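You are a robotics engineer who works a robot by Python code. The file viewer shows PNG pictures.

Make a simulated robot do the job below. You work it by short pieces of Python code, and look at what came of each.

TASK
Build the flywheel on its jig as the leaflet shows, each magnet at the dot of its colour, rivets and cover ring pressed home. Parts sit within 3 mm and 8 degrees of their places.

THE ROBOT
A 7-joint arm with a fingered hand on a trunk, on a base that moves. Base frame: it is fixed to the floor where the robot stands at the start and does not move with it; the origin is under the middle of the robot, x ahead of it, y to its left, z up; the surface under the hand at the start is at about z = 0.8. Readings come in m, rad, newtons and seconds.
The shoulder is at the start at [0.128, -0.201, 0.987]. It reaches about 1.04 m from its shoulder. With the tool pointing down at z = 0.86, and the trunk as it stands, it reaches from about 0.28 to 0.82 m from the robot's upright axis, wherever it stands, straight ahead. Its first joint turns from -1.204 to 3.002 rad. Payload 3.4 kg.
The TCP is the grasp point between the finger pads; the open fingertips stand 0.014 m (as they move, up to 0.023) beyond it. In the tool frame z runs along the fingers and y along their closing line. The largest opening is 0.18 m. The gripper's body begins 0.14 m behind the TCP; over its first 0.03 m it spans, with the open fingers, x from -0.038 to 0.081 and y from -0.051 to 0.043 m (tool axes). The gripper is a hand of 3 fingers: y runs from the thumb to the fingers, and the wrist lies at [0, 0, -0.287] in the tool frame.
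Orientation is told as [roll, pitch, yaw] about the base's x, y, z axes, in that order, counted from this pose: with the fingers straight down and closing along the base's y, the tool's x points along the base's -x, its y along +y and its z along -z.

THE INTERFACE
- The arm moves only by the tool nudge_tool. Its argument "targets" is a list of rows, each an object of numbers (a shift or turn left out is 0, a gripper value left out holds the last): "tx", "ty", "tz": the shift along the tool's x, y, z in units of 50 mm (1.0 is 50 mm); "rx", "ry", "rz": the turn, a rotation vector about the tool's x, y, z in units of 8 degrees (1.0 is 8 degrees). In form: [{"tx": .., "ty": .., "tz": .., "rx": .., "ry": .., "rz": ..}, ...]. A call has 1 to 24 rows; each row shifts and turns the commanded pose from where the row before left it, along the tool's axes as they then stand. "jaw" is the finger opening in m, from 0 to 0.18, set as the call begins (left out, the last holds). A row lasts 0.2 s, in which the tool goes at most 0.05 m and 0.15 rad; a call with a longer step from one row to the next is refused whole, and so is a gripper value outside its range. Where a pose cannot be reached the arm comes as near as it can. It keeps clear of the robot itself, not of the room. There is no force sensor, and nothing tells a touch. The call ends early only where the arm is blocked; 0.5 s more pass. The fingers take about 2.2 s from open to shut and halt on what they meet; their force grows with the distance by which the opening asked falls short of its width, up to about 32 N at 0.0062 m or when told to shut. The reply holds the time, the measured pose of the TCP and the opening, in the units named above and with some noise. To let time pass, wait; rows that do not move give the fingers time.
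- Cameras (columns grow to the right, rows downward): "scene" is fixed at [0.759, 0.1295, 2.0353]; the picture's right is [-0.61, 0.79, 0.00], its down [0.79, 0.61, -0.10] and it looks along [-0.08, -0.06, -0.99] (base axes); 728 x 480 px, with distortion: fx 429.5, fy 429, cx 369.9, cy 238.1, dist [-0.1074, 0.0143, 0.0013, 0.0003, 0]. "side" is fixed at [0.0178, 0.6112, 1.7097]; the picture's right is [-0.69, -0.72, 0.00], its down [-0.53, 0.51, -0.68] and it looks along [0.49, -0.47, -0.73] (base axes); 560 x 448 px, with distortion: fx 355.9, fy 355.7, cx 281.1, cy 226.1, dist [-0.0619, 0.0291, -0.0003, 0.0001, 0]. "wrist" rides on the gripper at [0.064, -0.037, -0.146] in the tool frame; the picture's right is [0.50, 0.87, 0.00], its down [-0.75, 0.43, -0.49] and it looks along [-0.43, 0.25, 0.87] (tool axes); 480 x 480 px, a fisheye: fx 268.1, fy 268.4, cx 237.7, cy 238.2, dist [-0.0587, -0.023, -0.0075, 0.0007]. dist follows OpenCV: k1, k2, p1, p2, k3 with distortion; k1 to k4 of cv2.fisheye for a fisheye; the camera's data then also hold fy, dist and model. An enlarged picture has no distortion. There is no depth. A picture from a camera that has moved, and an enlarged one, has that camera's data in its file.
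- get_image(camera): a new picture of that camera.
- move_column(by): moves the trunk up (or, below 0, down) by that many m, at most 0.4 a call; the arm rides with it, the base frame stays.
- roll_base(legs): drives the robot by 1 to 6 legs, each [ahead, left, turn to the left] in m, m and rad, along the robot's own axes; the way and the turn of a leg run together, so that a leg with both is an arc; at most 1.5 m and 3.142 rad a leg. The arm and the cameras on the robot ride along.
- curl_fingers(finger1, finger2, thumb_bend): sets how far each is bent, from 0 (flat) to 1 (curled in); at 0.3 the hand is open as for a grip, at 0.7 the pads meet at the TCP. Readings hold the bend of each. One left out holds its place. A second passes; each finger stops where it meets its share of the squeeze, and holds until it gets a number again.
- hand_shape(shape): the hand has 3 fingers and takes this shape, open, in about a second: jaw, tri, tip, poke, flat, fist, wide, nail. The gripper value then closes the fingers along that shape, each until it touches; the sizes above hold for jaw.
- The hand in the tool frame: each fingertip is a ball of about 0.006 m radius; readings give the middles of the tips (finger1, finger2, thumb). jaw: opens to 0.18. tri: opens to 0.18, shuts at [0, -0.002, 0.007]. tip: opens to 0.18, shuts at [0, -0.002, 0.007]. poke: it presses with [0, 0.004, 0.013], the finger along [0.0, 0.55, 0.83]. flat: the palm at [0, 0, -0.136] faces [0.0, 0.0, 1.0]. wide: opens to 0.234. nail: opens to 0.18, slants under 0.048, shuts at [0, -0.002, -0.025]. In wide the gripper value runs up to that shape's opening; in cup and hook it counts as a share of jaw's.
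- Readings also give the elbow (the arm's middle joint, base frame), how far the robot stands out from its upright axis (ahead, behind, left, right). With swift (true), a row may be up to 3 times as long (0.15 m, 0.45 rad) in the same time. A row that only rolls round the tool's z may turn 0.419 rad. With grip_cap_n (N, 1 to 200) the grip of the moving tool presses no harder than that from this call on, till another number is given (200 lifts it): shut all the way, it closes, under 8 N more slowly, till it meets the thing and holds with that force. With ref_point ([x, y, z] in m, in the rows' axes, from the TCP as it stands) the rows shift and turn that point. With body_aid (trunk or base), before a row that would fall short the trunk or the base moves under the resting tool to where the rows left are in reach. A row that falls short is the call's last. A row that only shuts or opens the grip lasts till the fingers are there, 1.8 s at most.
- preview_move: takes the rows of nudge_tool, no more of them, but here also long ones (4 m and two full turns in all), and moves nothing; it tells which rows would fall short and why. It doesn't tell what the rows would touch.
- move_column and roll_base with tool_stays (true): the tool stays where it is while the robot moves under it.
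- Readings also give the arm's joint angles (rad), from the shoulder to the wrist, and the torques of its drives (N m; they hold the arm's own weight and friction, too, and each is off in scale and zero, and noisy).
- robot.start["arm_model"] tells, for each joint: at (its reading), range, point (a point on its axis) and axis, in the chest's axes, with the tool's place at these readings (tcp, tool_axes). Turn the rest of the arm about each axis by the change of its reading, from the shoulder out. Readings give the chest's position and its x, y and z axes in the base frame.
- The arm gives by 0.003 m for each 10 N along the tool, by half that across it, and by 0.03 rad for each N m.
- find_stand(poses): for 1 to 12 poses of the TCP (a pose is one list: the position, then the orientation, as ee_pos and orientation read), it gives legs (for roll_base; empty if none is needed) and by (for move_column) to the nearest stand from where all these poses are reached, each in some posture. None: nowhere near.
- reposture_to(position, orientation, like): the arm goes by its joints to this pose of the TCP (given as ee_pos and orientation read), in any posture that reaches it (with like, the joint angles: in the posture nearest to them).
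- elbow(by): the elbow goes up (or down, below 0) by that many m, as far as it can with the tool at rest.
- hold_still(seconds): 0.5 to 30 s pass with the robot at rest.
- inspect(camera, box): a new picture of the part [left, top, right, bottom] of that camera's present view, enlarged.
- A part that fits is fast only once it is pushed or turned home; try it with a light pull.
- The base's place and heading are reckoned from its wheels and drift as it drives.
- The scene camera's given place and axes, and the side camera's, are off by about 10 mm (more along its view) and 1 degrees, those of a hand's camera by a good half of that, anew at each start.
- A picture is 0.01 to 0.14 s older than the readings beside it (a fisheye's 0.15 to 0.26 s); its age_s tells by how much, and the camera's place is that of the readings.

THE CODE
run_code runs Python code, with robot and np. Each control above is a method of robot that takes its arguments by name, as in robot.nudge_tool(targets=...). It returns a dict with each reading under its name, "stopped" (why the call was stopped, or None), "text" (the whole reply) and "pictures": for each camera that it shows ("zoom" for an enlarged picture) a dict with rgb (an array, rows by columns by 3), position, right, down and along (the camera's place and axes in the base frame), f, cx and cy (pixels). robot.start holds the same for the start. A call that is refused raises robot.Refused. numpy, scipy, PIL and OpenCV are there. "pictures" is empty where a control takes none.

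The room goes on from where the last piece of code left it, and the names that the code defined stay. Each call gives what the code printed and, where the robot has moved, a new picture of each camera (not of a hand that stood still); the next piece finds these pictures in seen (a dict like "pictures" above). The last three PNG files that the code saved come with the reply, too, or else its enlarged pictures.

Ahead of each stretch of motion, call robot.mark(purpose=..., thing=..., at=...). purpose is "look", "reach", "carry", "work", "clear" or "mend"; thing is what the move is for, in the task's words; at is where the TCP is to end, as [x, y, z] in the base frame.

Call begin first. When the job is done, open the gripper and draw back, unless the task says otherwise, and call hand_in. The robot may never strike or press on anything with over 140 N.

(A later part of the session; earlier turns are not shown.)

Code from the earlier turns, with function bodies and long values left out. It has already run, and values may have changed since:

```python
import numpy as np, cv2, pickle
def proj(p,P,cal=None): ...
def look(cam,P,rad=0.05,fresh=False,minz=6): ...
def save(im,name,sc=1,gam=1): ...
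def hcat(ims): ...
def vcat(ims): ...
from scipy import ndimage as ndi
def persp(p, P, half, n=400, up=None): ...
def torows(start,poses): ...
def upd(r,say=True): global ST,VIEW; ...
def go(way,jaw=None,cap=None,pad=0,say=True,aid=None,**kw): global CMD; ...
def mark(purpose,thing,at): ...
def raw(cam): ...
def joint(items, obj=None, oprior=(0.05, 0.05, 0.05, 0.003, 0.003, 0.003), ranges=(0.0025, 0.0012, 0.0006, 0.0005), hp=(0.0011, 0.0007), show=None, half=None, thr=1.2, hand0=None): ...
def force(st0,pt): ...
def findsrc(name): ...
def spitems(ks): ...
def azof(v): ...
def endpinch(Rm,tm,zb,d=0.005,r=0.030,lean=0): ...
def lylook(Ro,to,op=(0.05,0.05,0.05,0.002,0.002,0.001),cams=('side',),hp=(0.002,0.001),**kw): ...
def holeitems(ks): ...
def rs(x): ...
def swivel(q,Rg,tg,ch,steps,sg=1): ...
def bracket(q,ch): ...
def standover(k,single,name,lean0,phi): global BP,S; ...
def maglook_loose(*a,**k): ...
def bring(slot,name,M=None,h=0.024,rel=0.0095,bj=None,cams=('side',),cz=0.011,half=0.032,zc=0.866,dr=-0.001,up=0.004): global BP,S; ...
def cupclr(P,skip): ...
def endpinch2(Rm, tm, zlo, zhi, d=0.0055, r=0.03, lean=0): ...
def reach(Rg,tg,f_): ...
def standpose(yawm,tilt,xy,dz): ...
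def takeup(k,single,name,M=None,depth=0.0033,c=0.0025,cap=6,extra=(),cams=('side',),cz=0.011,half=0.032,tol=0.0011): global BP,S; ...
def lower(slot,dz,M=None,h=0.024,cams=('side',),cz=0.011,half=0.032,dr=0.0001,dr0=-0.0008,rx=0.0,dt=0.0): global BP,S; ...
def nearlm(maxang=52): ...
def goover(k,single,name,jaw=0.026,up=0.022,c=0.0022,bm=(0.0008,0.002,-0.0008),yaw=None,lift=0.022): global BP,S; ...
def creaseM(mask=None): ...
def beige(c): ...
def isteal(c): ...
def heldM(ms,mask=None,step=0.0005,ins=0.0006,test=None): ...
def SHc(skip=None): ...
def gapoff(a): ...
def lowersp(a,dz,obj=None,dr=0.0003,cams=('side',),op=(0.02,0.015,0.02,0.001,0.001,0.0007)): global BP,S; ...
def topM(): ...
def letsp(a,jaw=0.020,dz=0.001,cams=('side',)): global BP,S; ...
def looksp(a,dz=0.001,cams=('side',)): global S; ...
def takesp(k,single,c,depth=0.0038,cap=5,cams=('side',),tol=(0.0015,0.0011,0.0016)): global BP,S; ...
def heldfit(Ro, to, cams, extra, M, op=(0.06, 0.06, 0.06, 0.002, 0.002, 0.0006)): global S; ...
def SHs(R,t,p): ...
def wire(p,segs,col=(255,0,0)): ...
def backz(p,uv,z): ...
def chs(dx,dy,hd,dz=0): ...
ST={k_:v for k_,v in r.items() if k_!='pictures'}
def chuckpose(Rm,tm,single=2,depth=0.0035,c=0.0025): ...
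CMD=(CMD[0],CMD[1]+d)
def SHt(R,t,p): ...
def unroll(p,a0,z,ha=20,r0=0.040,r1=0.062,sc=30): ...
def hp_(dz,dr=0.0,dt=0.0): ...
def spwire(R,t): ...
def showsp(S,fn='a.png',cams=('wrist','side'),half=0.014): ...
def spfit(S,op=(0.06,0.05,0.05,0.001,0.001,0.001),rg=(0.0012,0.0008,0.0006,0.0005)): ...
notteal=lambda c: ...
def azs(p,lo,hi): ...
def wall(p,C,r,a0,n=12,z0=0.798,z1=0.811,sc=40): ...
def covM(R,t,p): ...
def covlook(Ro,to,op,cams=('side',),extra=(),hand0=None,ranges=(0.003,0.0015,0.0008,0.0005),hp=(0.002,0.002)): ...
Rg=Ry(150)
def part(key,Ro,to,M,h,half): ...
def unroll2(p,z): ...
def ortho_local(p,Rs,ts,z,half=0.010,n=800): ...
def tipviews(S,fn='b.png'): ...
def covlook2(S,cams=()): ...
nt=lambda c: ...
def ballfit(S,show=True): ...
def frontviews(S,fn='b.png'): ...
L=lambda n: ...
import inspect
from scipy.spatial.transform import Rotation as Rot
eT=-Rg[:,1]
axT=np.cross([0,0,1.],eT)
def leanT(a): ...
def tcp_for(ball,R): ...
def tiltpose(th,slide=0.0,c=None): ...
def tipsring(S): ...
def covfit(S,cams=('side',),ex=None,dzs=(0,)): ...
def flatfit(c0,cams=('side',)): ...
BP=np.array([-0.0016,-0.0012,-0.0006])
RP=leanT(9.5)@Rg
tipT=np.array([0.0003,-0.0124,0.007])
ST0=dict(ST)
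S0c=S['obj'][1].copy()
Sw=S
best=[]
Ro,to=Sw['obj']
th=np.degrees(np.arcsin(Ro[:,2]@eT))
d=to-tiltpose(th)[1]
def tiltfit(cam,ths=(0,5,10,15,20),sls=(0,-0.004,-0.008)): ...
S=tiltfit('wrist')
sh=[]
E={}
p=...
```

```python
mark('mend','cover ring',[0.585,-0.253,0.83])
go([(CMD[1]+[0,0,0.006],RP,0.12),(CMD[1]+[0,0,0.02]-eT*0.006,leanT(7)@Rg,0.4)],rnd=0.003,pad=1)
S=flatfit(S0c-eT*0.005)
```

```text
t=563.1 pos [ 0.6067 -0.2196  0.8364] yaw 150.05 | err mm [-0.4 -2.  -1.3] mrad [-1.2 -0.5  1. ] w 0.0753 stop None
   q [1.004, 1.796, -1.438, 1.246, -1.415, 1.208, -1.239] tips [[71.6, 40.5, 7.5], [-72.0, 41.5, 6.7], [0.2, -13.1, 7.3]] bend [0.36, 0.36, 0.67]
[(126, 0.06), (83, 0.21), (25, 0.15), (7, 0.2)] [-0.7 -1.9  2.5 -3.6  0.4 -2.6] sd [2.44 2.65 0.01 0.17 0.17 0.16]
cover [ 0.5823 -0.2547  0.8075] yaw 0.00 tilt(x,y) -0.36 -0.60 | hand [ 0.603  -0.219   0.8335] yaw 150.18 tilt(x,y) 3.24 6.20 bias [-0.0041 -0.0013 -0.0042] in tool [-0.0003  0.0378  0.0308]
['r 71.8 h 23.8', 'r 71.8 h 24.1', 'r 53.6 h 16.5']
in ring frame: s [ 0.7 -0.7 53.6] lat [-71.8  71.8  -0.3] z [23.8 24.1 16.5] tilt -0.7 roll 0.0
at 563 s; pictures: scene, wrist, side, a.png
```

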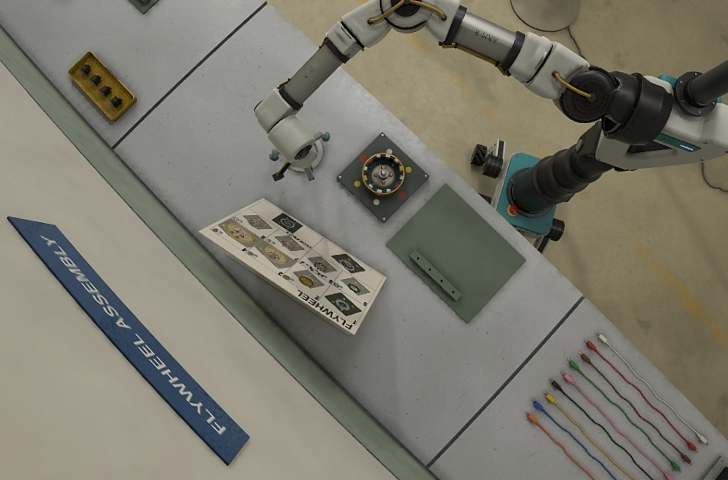

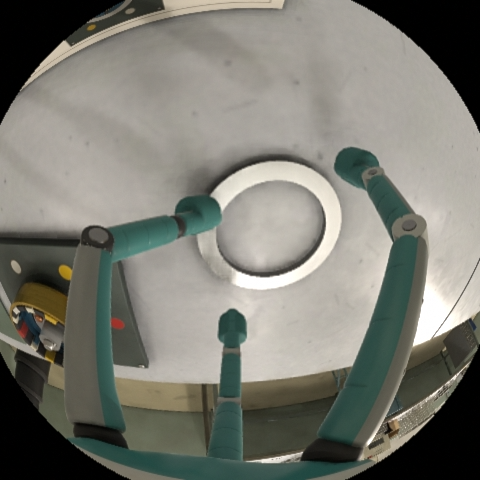

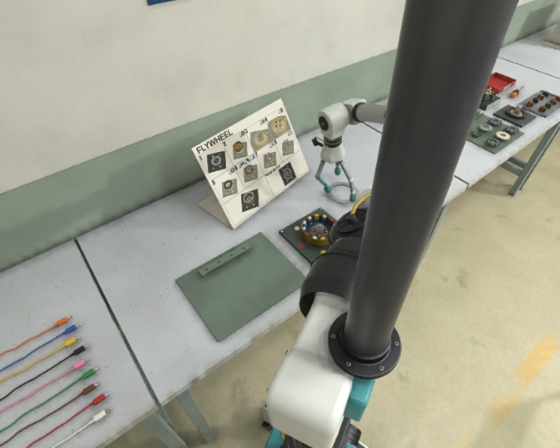

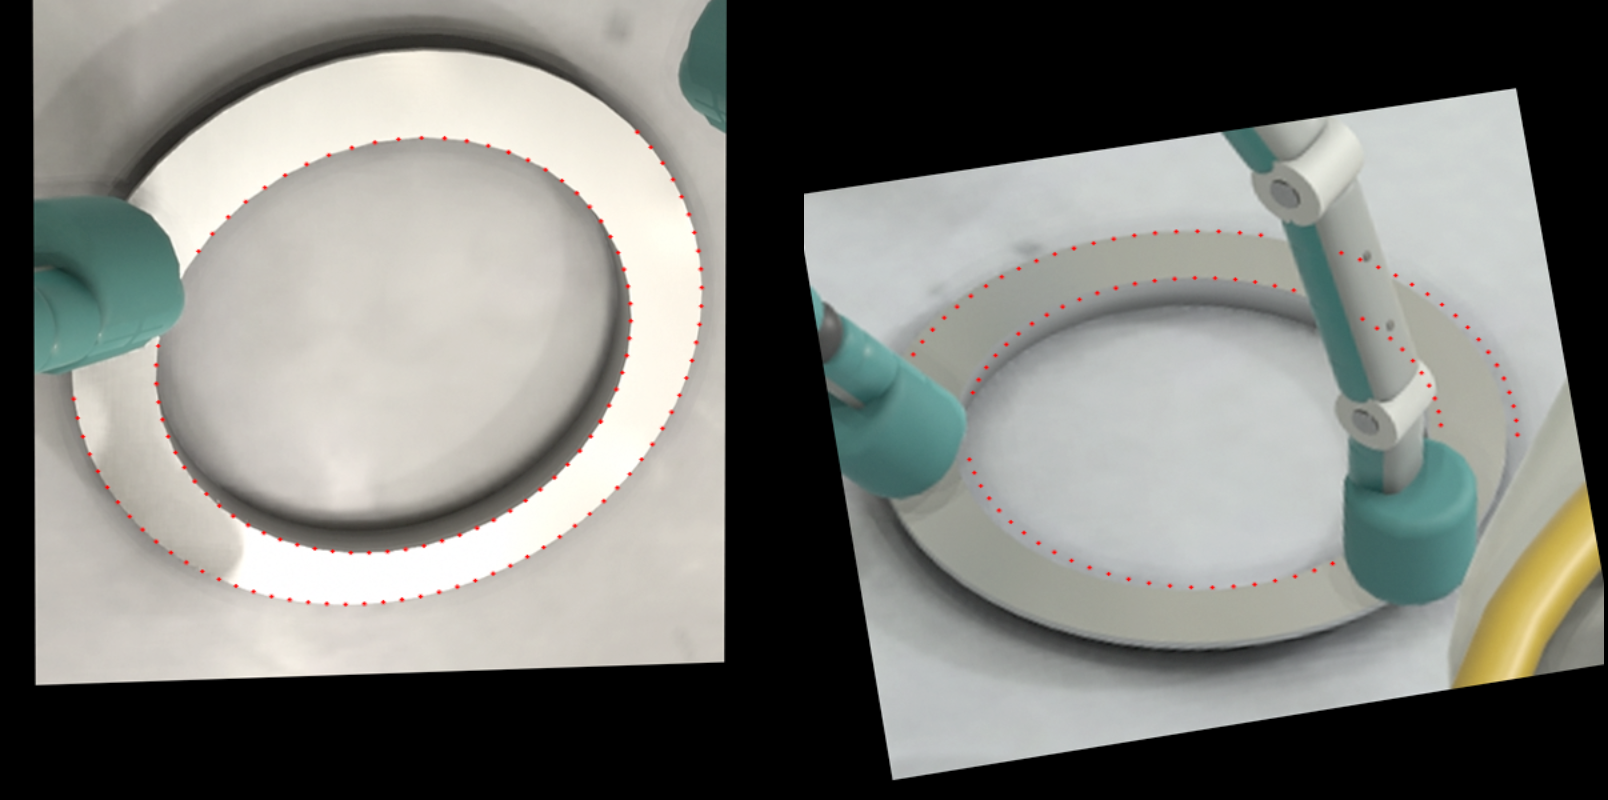

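```python
C1=np.array([0.5832,-0.2538,0.8071]); BP=np.array([-0.0016,-0.0012,-0.0008])
xy=C1[:2]-BP[:2]
mark('mend','cover ring',[C1[0],C1[1],0.814])
go([([xy[0],xy[1],0.8355],Rg,0.22),([xy[0],xy[1],0.8148],Rg,0.17)],jaw=0.125,cap=8,rnd=0.006,pad=3)
ST0=dict(ST)
S=flatfit(C1)
```

```text
t=565.8 pos [ 0.5849 -0.253   0.8148] yaw 150.12 | err mm [ 0.1 -0.4  0. ] mrad [-2.5  3.7  2. ] w 0.1238 stop None
   q [1.025, 1.829, -1.628, 1.134, -1.14, 1.077, -1.497] tips [[59.8, 33.9, 7.7], [-59.2, 34.4, 6.6], [-0.5, -68.5, 6.8]] bend [0.42, 0.43, 0.42]
[(141, 0.04), (114, 0.08), (30, 0.02)] [-0.8 -0.3 -3.7 -1.9 -0.1 -1.3] sd [2.34 2.63 0.01 0.14 0.16 0.15]
cover [ 0.5843 -0.2536  0.8071] yaw -0.00 tilt(x,y) -0.02 0.10 | hand [ 0.5826 -0.2538  0.8135] yaw 149.88 tilt(x,y) 0.17 0.18 bias [-0.0022 -0.0012 -0.0013] in tool [ 0.0013 -0.0011  0.0064]
['r 68.1 h -1.3', 'r 70.1 h 0.0', 'r 67.4 h -0.6']
in ring frame: s [-35.1 -35.4  67.4] lat [-58.4  60.6   1.7] z [-1.3  0.  -0.6] tilt 0.1 roll 0.1
at 566 s; pictures: scene, wrist, side, a.png
```

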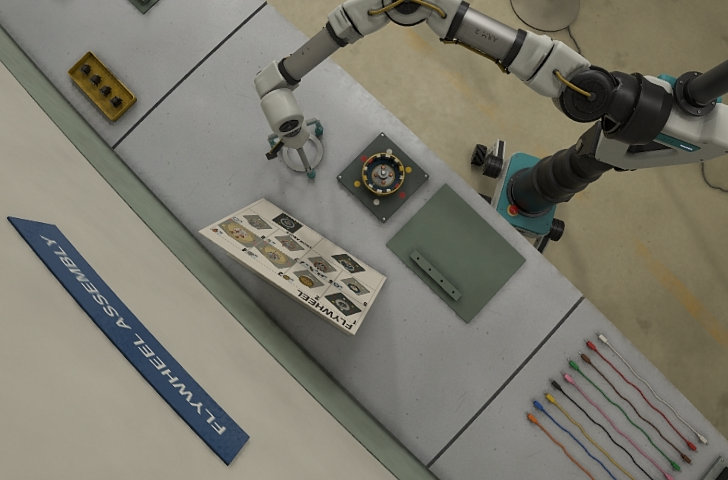

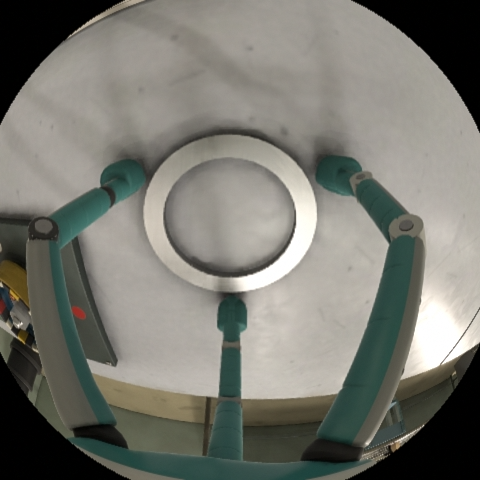

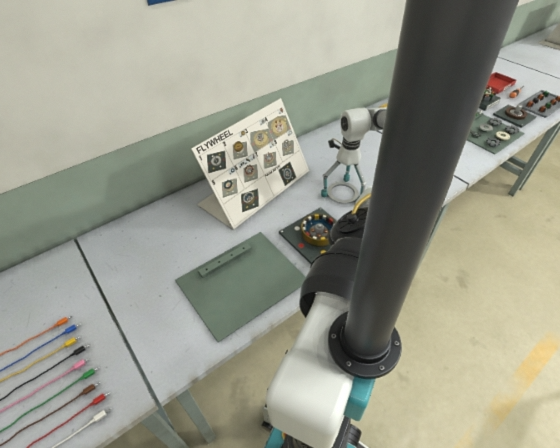

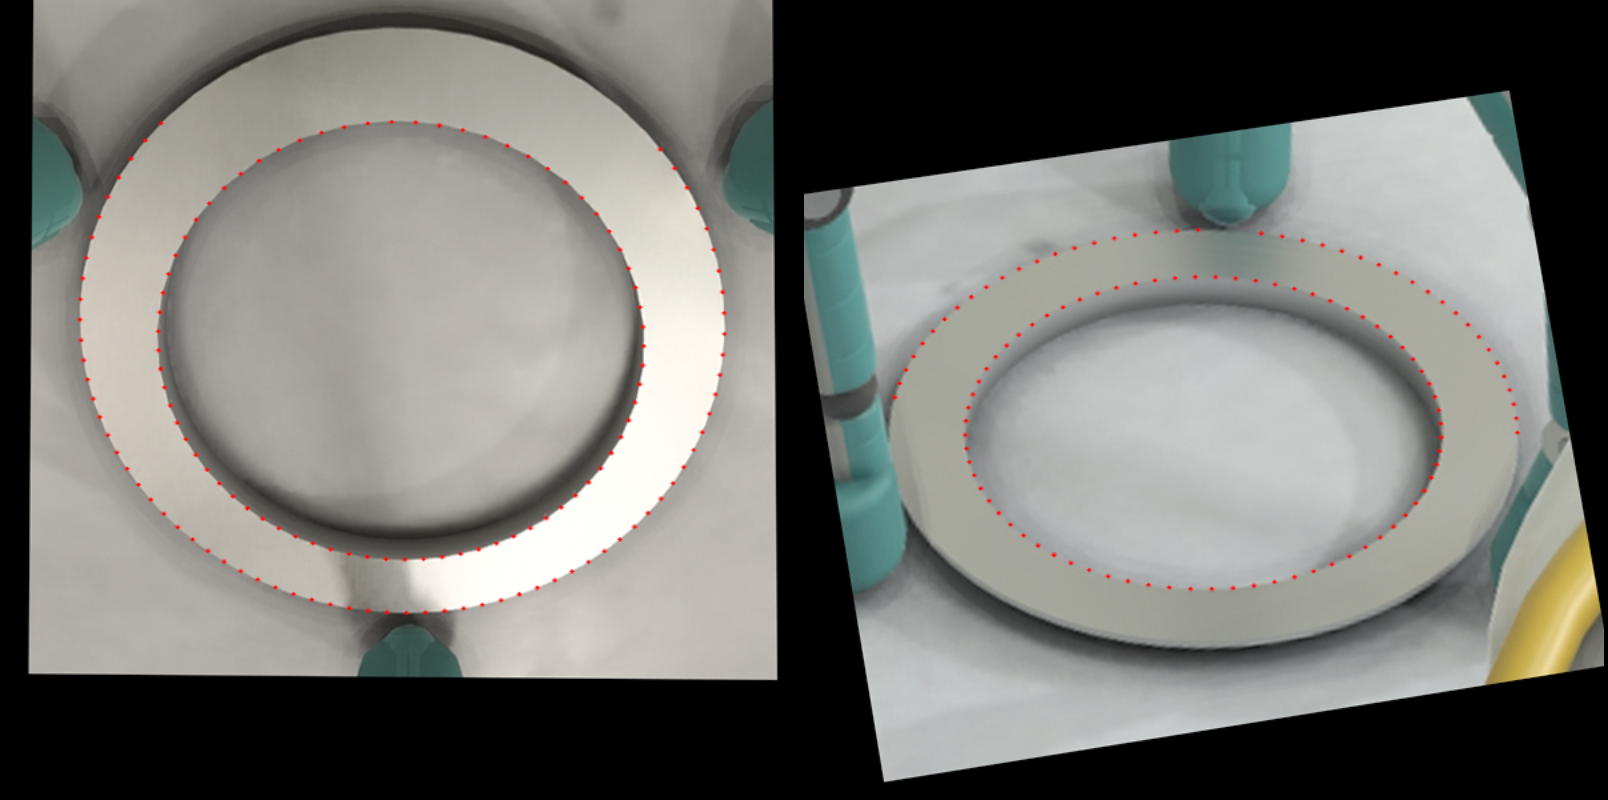

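```python
CE=np.array([0.364,-0.2538])
tgt=np.array([CE[0]+0.0015,CE[1]+0.0012,0.8152])
pv=robot.preview_move(targets=torows(CMD,[(Rg,(CMD[1]+tgt)/2),(Rg,tgt)]))['text']; print(pv)
if 'every row is in reach' in pv:
    mark('mend','cover ring',[CE[0],CE[1],0.814])
    go([(CMD[1]+[-0.008,0,0.0004],Rg,0.12),(tgt,Rg,0.35)],rnd=0.003,pad=3,acc=4.0)
    print(force(ST0,np.array([0,0,0.007])))
    c=np.array([CE[0]+0.007,CE[1],0.8071]); raw('scene')
    ims=[persp(look(cm,c,0.09),c,0.09,700,up=[0,0,1] if cm=='side' else None)['rgb'] for cm in ('wrist','scene')]
    save(hcat(ims),'a.png',gam=0.8)
```

```text
every row is in reach
fingertips at the last pose, as now bent (base frame): [[0.401, -0.312, 0.809], [0.298, -0.253, 0.809], [0.4, -0.193, 0.809]]
t=569.8 pos [ 0.3649 -0.2526  0.815 ] yaw 150.06 | err mm [-0.6  0.  -0.2] mrad [-3.2 -1.6  1. ] w 0.1233 stop None
   q [1.117, 2.292, -1.941, 1.583, -1.162, 0.85, -1.62] tips [[59.9, 34.7, 6.9], [-59.2, 34.4, 6.6], [-0.5, -68.5, 6.8]] bend [0.42, 0.43, 0.42]
(array([ 4.0853,  0.5032, 11.1414]), array([-10.2,  -5.3,  -2.3,   0.4,  -0.4,   0.4,  -0. ]))
at 570 s; pictures: scene, wrist, side, a.png
```

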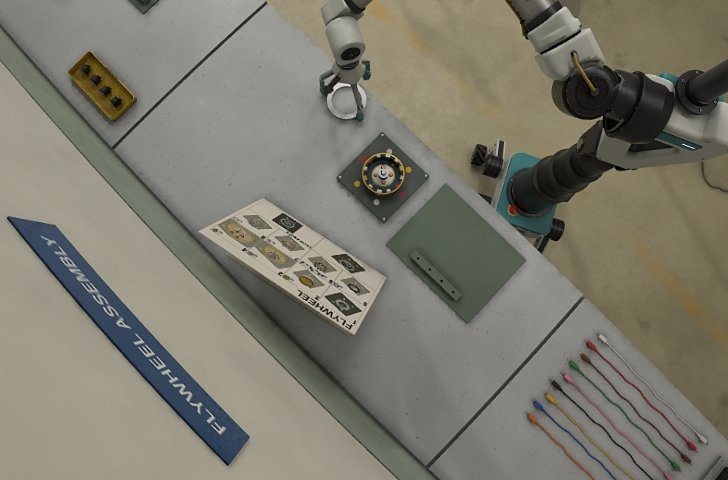

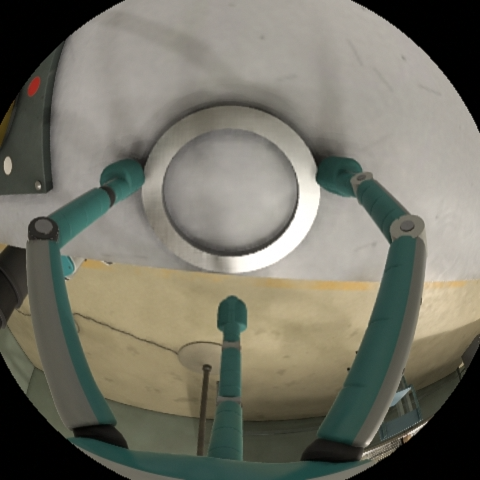

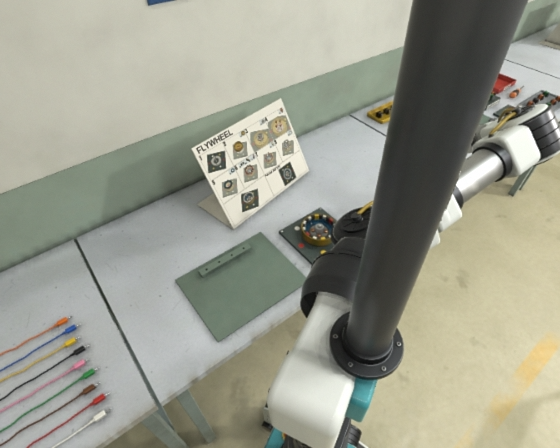

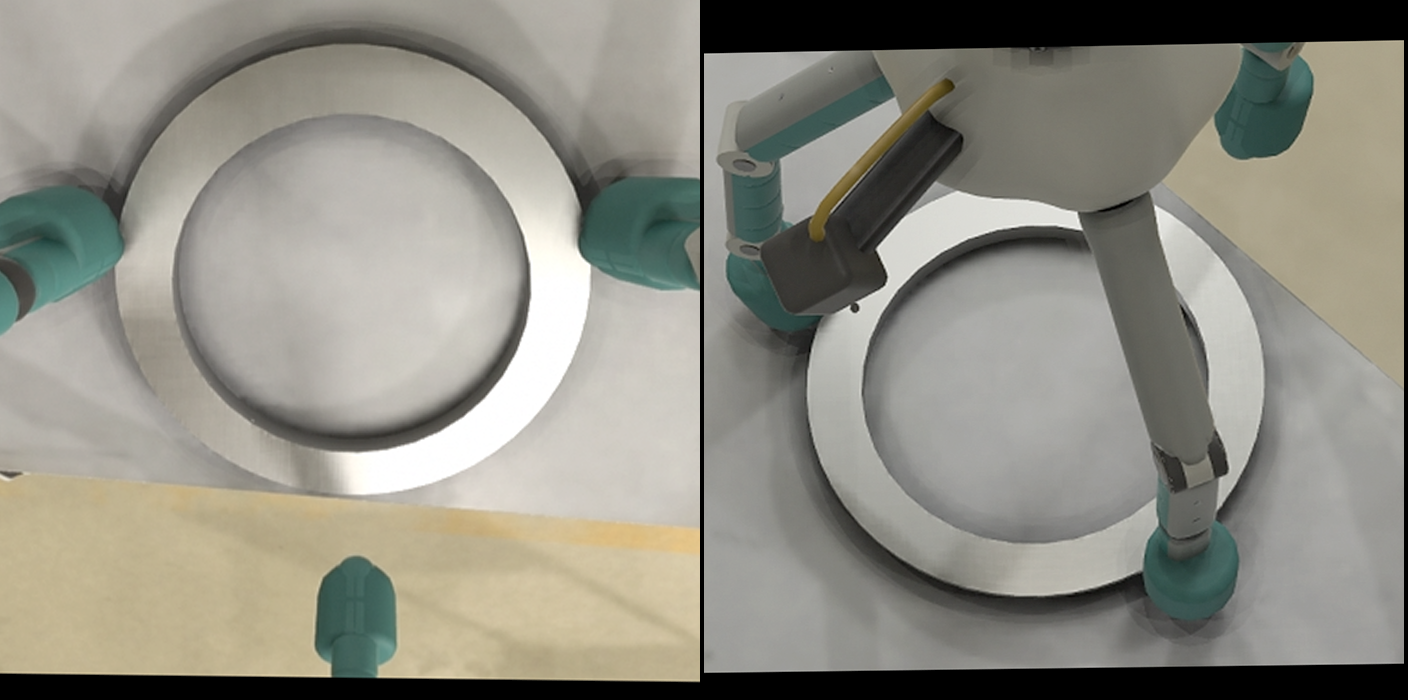

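```python
def edgefit(c0,cams=('scene',),Ro=None,free=False):
    raw('wrist'); ex=nearlm(62); best=[]; p=look('wrist',c0,0.08); Ro=np.eye(3) if Ro is None else Ro
    op=(0.08,0.08,0.002,0.003,0.003,0.003) if free else (0.003,0.003,1e-5,0.004,0.004,0.0004)
    for dx in (-0.005,0,0.005):
      for dy in (-0.003,0.003):
        S1=joint([(p,covM,'obj',0.0002)]+ex,(Ro,c0+[dx,dy,0]),oprior=op,hp=(0.002,0.0015),hand0=CMD[1]+BP,ranges=(0.004,0.002,0.001,0.0005)); best.append((S1['fit'][0][0]*np.exp(-S1['fit'][0][1]/0.08),S1))
    S1=max(best,key=lambda x:x[0])[1]
    return covlook(*S1['obj'],(0.03,0.03,0.002,0.001,0.001,0.002) if free else (0.01,0.01,1e-5,0.001,0.001,0.001),cams=cams,extra=ex,hand0=S1['hand'][1],ranges=(0.0015,0.001,0.0005))
S=edgefit(np.array([0.381,-0.2538,0.8071]))
tipviews(S,'b.png')
for cam in ('wrist','scene'):
    c=np.array([0.317,-0.235,0.8003]); p=look(cam,c,0.05)
    if cam=='wrist': p['adj']=S['adj']
    for y in (-0.205,-0.22,-0.235):
        g=np.linspace(0.305,0.33,251); P=np.c_[g,np.full_like(g,y),np.full_like(g,0.8003)]; uv=proj(p,P).astype(np.float32)
        v=cv2.remap(p['rgb'].astype(np.float32),uv[None,:,0],uv[None,:,1],cv2.INTER_LINEAR)[0]; d=ndi.gaussian_filter1d(v[:,2]-v[:,0],3,order=1)
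        print(cam,y,round(g[d.argmax()],4),'model',round(0.342+0.103*y,4))
```

```text
[(147, 0.04), (72, 0.33)] [ 0.2  0.1  0.  -1.2  0.   0.1] sd [4.06 4.31 0.01 0.27 0.27 0.77]
cover [ 0.3829 -0.2542  0.8072] yaw 0.00 tilt(x,y) 0.14 -0.10 | hand [ 0.3635 -0.2537  0.8151] yaw 150.10 tilt(x,y) -0.06 0.21 bias [-0.002  -0.0011 -0.0001] in tool [ 0.017  -0.0093  0.008 ]
['r 61.4 h 1.5', 'r 87.8 h 1.1', 'r 61.8 h 0.9']
wrist -0.205 0.3219 model 0.3209
wrist -0.22 0.3204 model 0.3193
wrist -0.235 0.3189 model 0.3178
scene -0.205 0.32 model 0.3209
scene -0.22 0.3184 model 0.3193
scene -0.235 0.3168 model 0.3178
at 570 s; pictures: a.png, b.png
```

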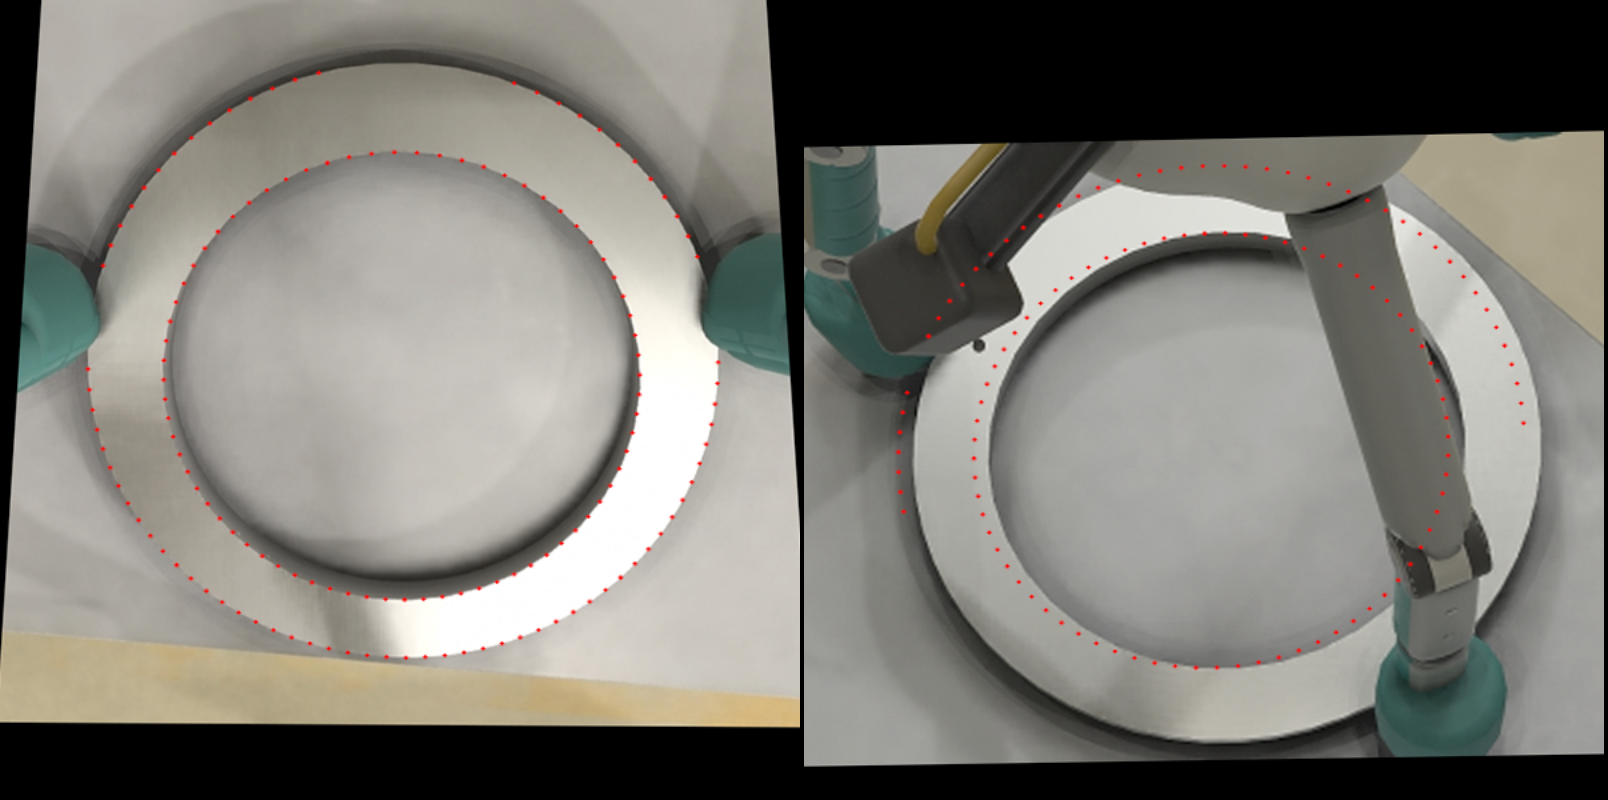

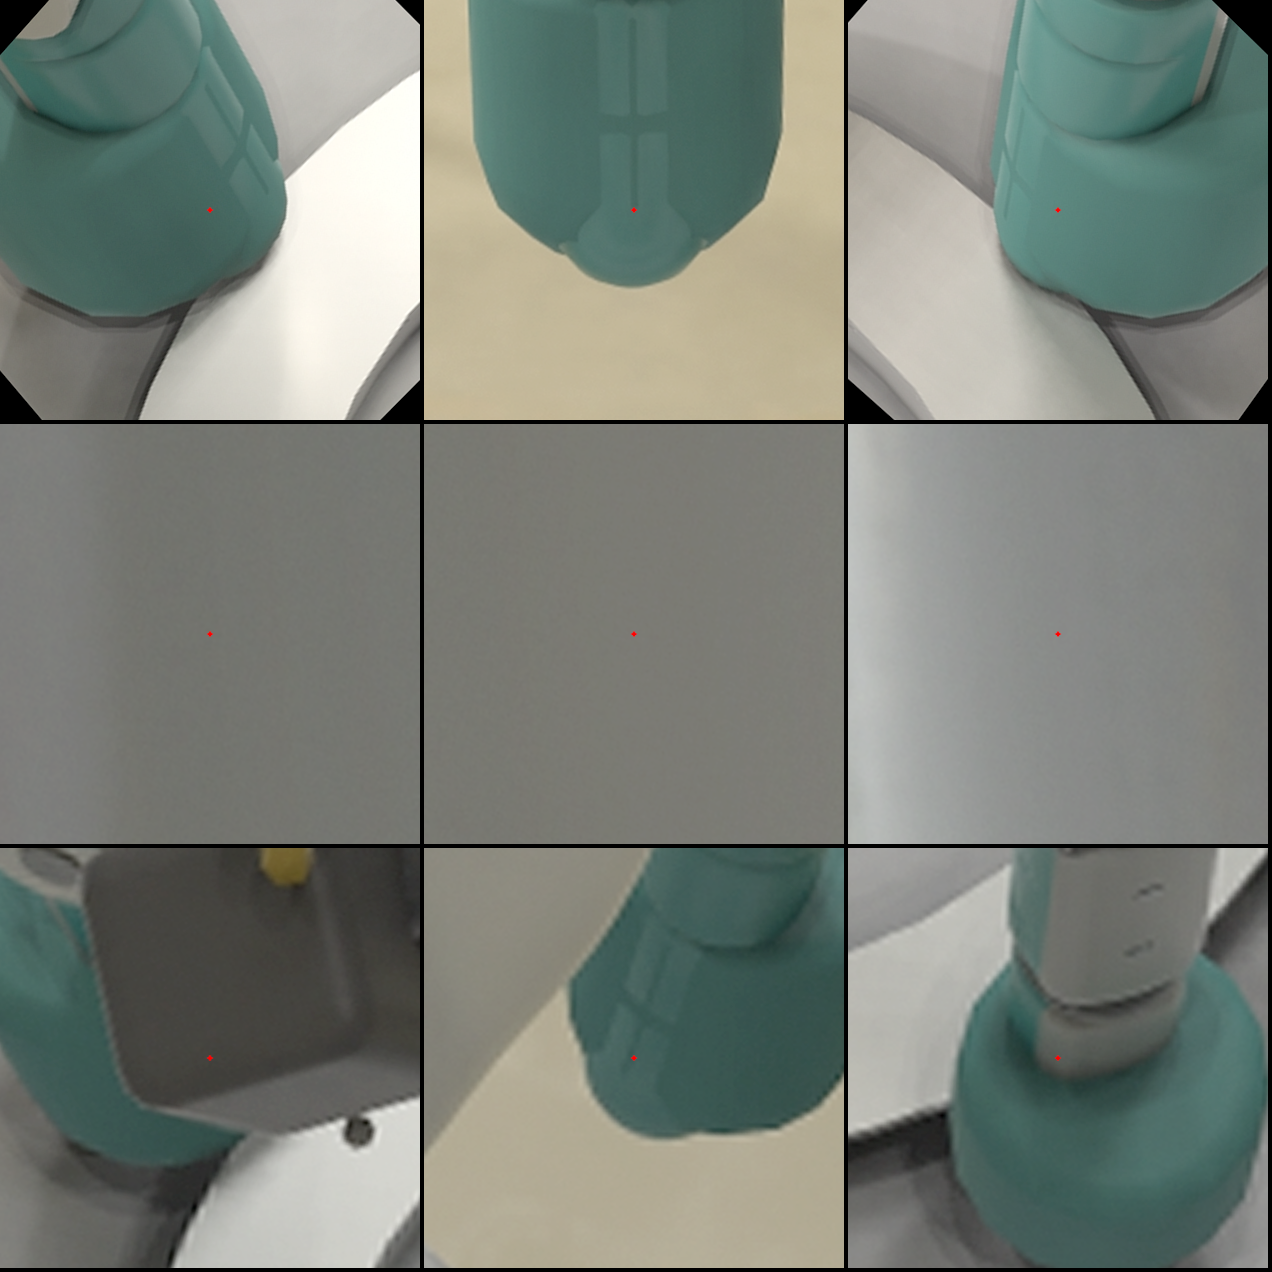

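```python
eH=np.array([-1.0,0,0]); axH=np.cross([0,0,1.],eH)
def leanH(a): return Rot.from_rotvec(axH*np.radians(a)).as_matrix()   # +a lowers finger2's side
Mt=np.array([0.0262,-0.0151,0.007])
print(Rg@Mt, leanH(10)@eH)
M0=CMD[1]+Rg@Mt
def poseH(a,M): R=leanH(a)@Rg; return M-R@Mt,R
Mf=M0+[-0.0185,0.0005,0]; Mb=Mf+[0.0195,-0.0005,0]; Md=Mb+[0,0,-0.002]
way=[(*poseH(0,Mf),0.2),(*poseH(6.5,Mb),0.25),(*poseH(6.5,Md),0.08)]
mark('mend','cover ring',list(np.round(way[-1][0]+BP,4)))
go(way,rnd=0.0005,pad=3)
ST0=dict(ST)
S=edgefit(np.array([0.3645,-0.2538,0.8071]))
```

```text
[ 0.0302 -0.     -0.007 ] [-0.9848  0.     -0.1736]
t=572.4 pos [ 0.3659 -0.2528  0.81  ] yaw 150.04 | err mm [-0.  -0.2  0.3] mrad [1.2 1.9 0.8] w 0.124 stop None
   q [1.208, 2.36, -2.005, 1.606, -1.14, 0.77, -1.7] tips [[58.7, 33.8, 8.0], [-59.2, 34.4, 6.6], [-0.4, -67.9, 7.1]] bend [0.42, 0.43, 0.42]
[(157, 0.03), (103, 0.07)] [-0.2  0.2  0.  -3.1  1.9 -0.3] sd [4.02 3.96 0.01 0.26 0.26 0.75]
cover [ 0.3678 -0.2512  0.8075] yaw -0.00 tilt(x,y) 0.24 0.03 | hand [ 0.3625 -0.2518  0.8095] yaw 150.04 tilt(x,y) -6.40 -0.10 bias [-0.0034  0.0008 -0.0003] in tool [ 0.0041 -0.003   0.0026]
['r 66.0 h -2.1', 'r 72.5 h -12.5', 'r 65.2 h -1.0']
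at 572 s; pictures: scene, wrist, side, a.png
```

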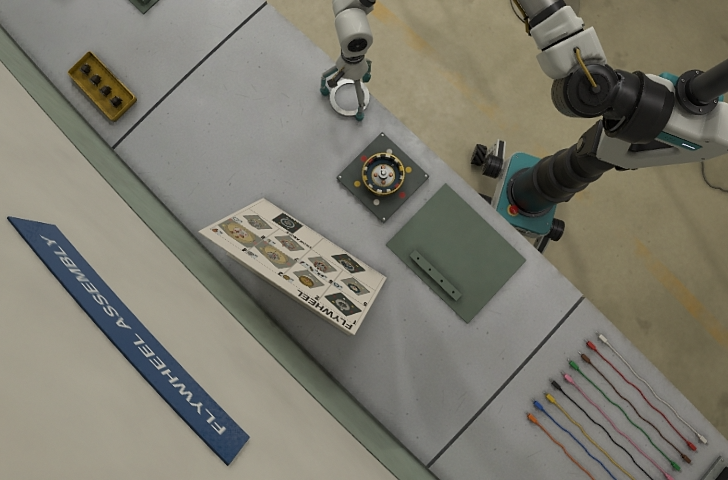

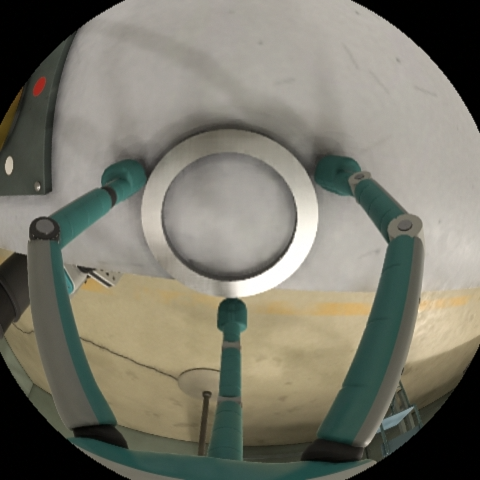

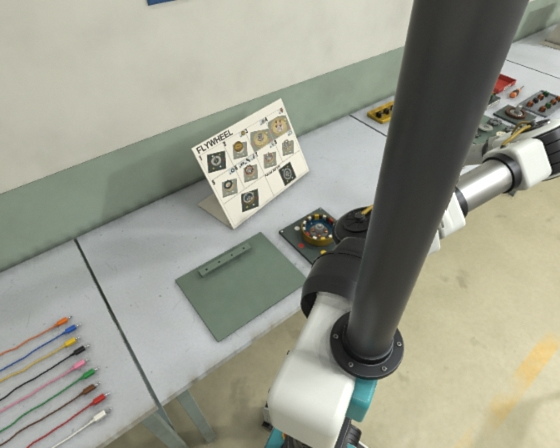

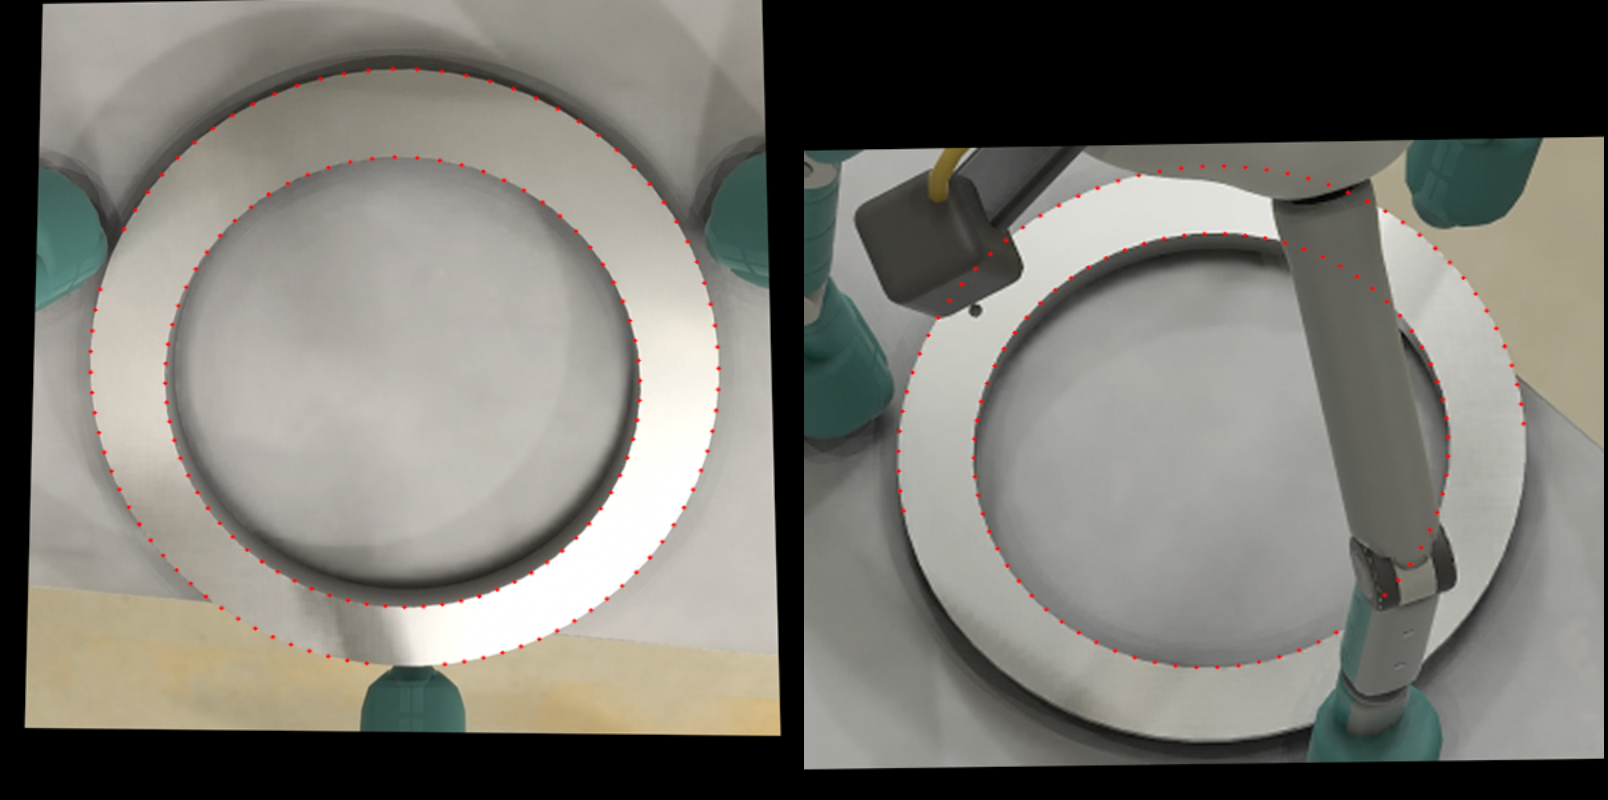

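```python
Mf=Md+[-0.008,0.0005,0.001]; Mb=Md+[-0.001,0.0005,0.001]; Me=Md+[-0.001,0.0005,-0.0003]
way=[(*poseH(6.5,Mf),0.06),(*poseH(6.5,Mb),0.1),(*poseH(6.5,Me),0.06)]
go(way,jaw=0.116,cap=8,rnd=0.0003,pad=2)
S=edgefit(np.array([0.361,-0.2512,0.8071]))
```

```text
t=574.3 pos [ 0.3662 -0.2527  0.8113] yaw 150.05 | err mm [ 1.3 -0.6  1.9] mrad [0.2 0.1 0.8] w 0.1123 stop None
   q [1.22, 2.365, -2.005, 1.607, -1.154, 0.777, -1.693] tips [[53.8, 30.9, 7.9], [-53.4, 31.0, 7.2], [0.3, -63.1, 6.8]] bend [0.45, 0.45, 0.45]
[(143, 0.04), (78, 0.26)] [ 0.1 -0.7  0.  -2.4 -0.2 -3.1] sd [4.03 4.41 0.01 0.29 0.26 0.78]
cover [ 0.3617 -0.2529  0.8072] yaw 0.00 tilt(x,y) 1.23 0.15 | hand [ 0.3633 -0.2533  0.8079] yaw 150.07 tilt(x,y) -6.52 0.02 bias [-0.0016 -0.0012 -0.0016] in tool [-0.0016  0.0005  0.0005]
['r 63.6 h -3.0', 'r 58.6 h -14.7', 'r 63.9 h -1.6']
at 574 s; pictures: scene, wrist, side, a.png
```

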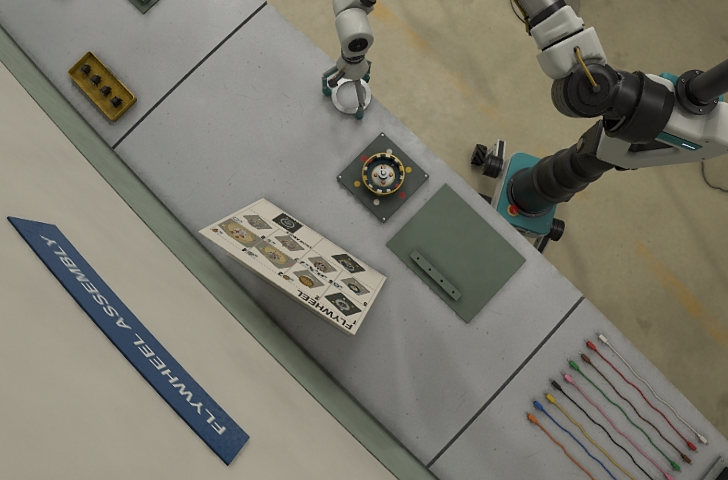

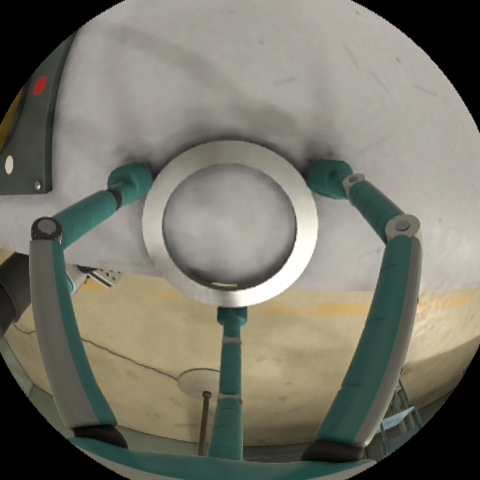

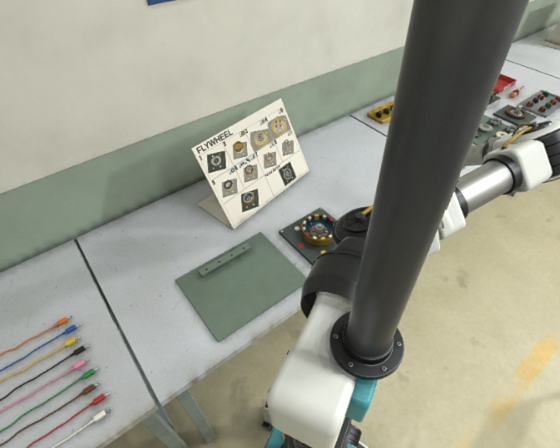

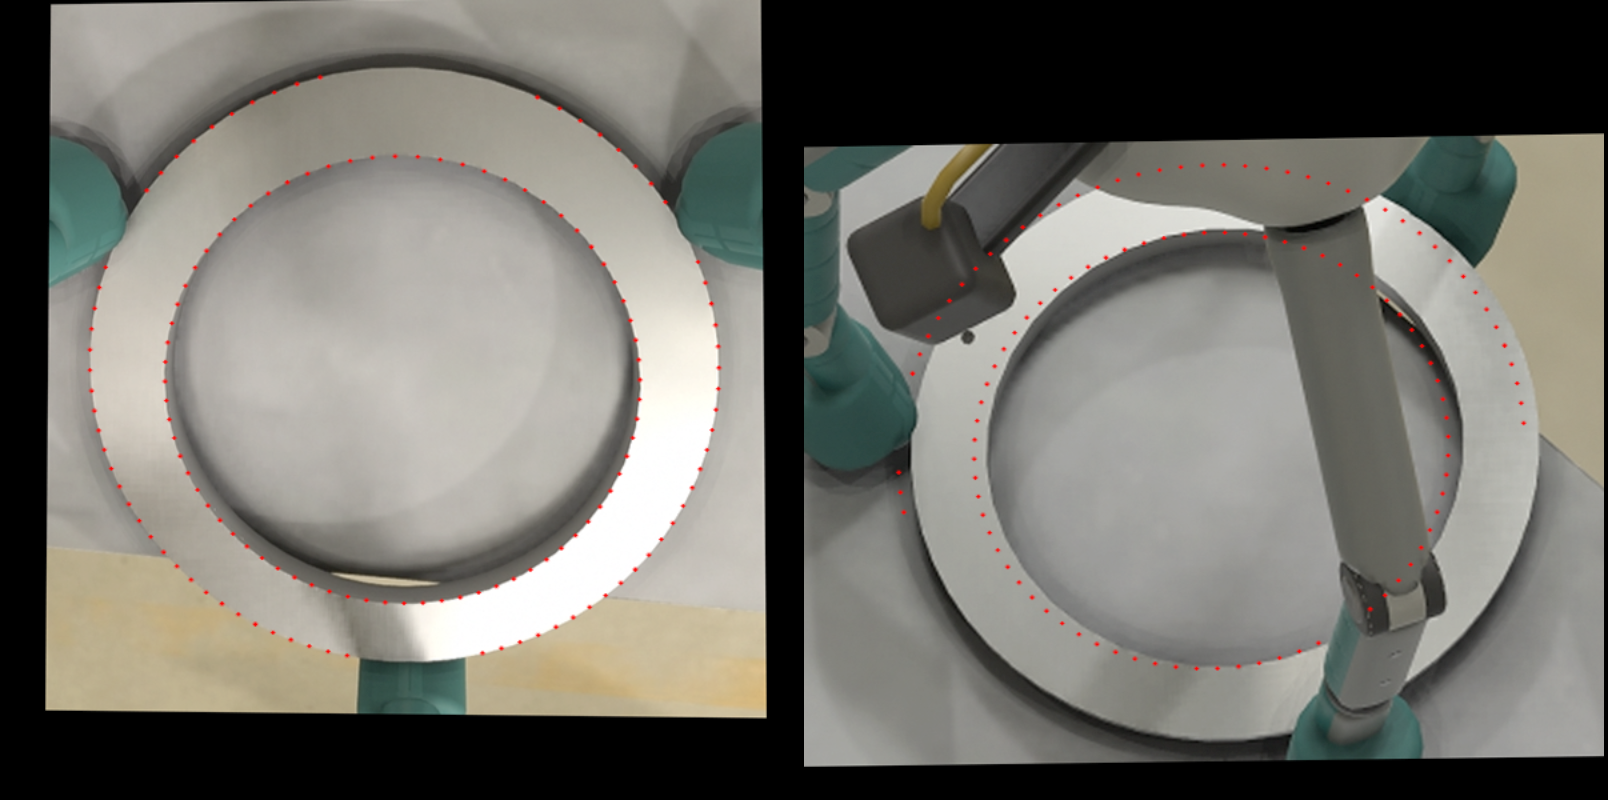

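```python
BP=np.array([-0.0034,0.0008,-0.0003])
S=edgefit(np.array([0.360,-0.2512,0.8075]),free=True)
tipviews(S,'b.png')
```

```text
[(144, 0.03), (95, 0.08)] [-0.2  0.1 -0.  -3.9  1.9 -1.6] sd [4.21 4.6  2.   0.33 0.32 0.97]
cover [ 0.3602 -0.2508  0.8086] yaw -0.00 tilt(x,y) 1.62 0.32 | hand [ 0.3618 -0.2512  0.8094] yaw 150.07 tilt(x,y) -6.48 0.04 bias [-0.0031  0.0009 -0.    ] in tool [-0.0017  0.0005  0.0007]
['r 63.6 h -2.8', 'r 58.6 h -15.0', 'r 63.9 h -1.1']
at 574 s; pictures: a.png, b.png
```

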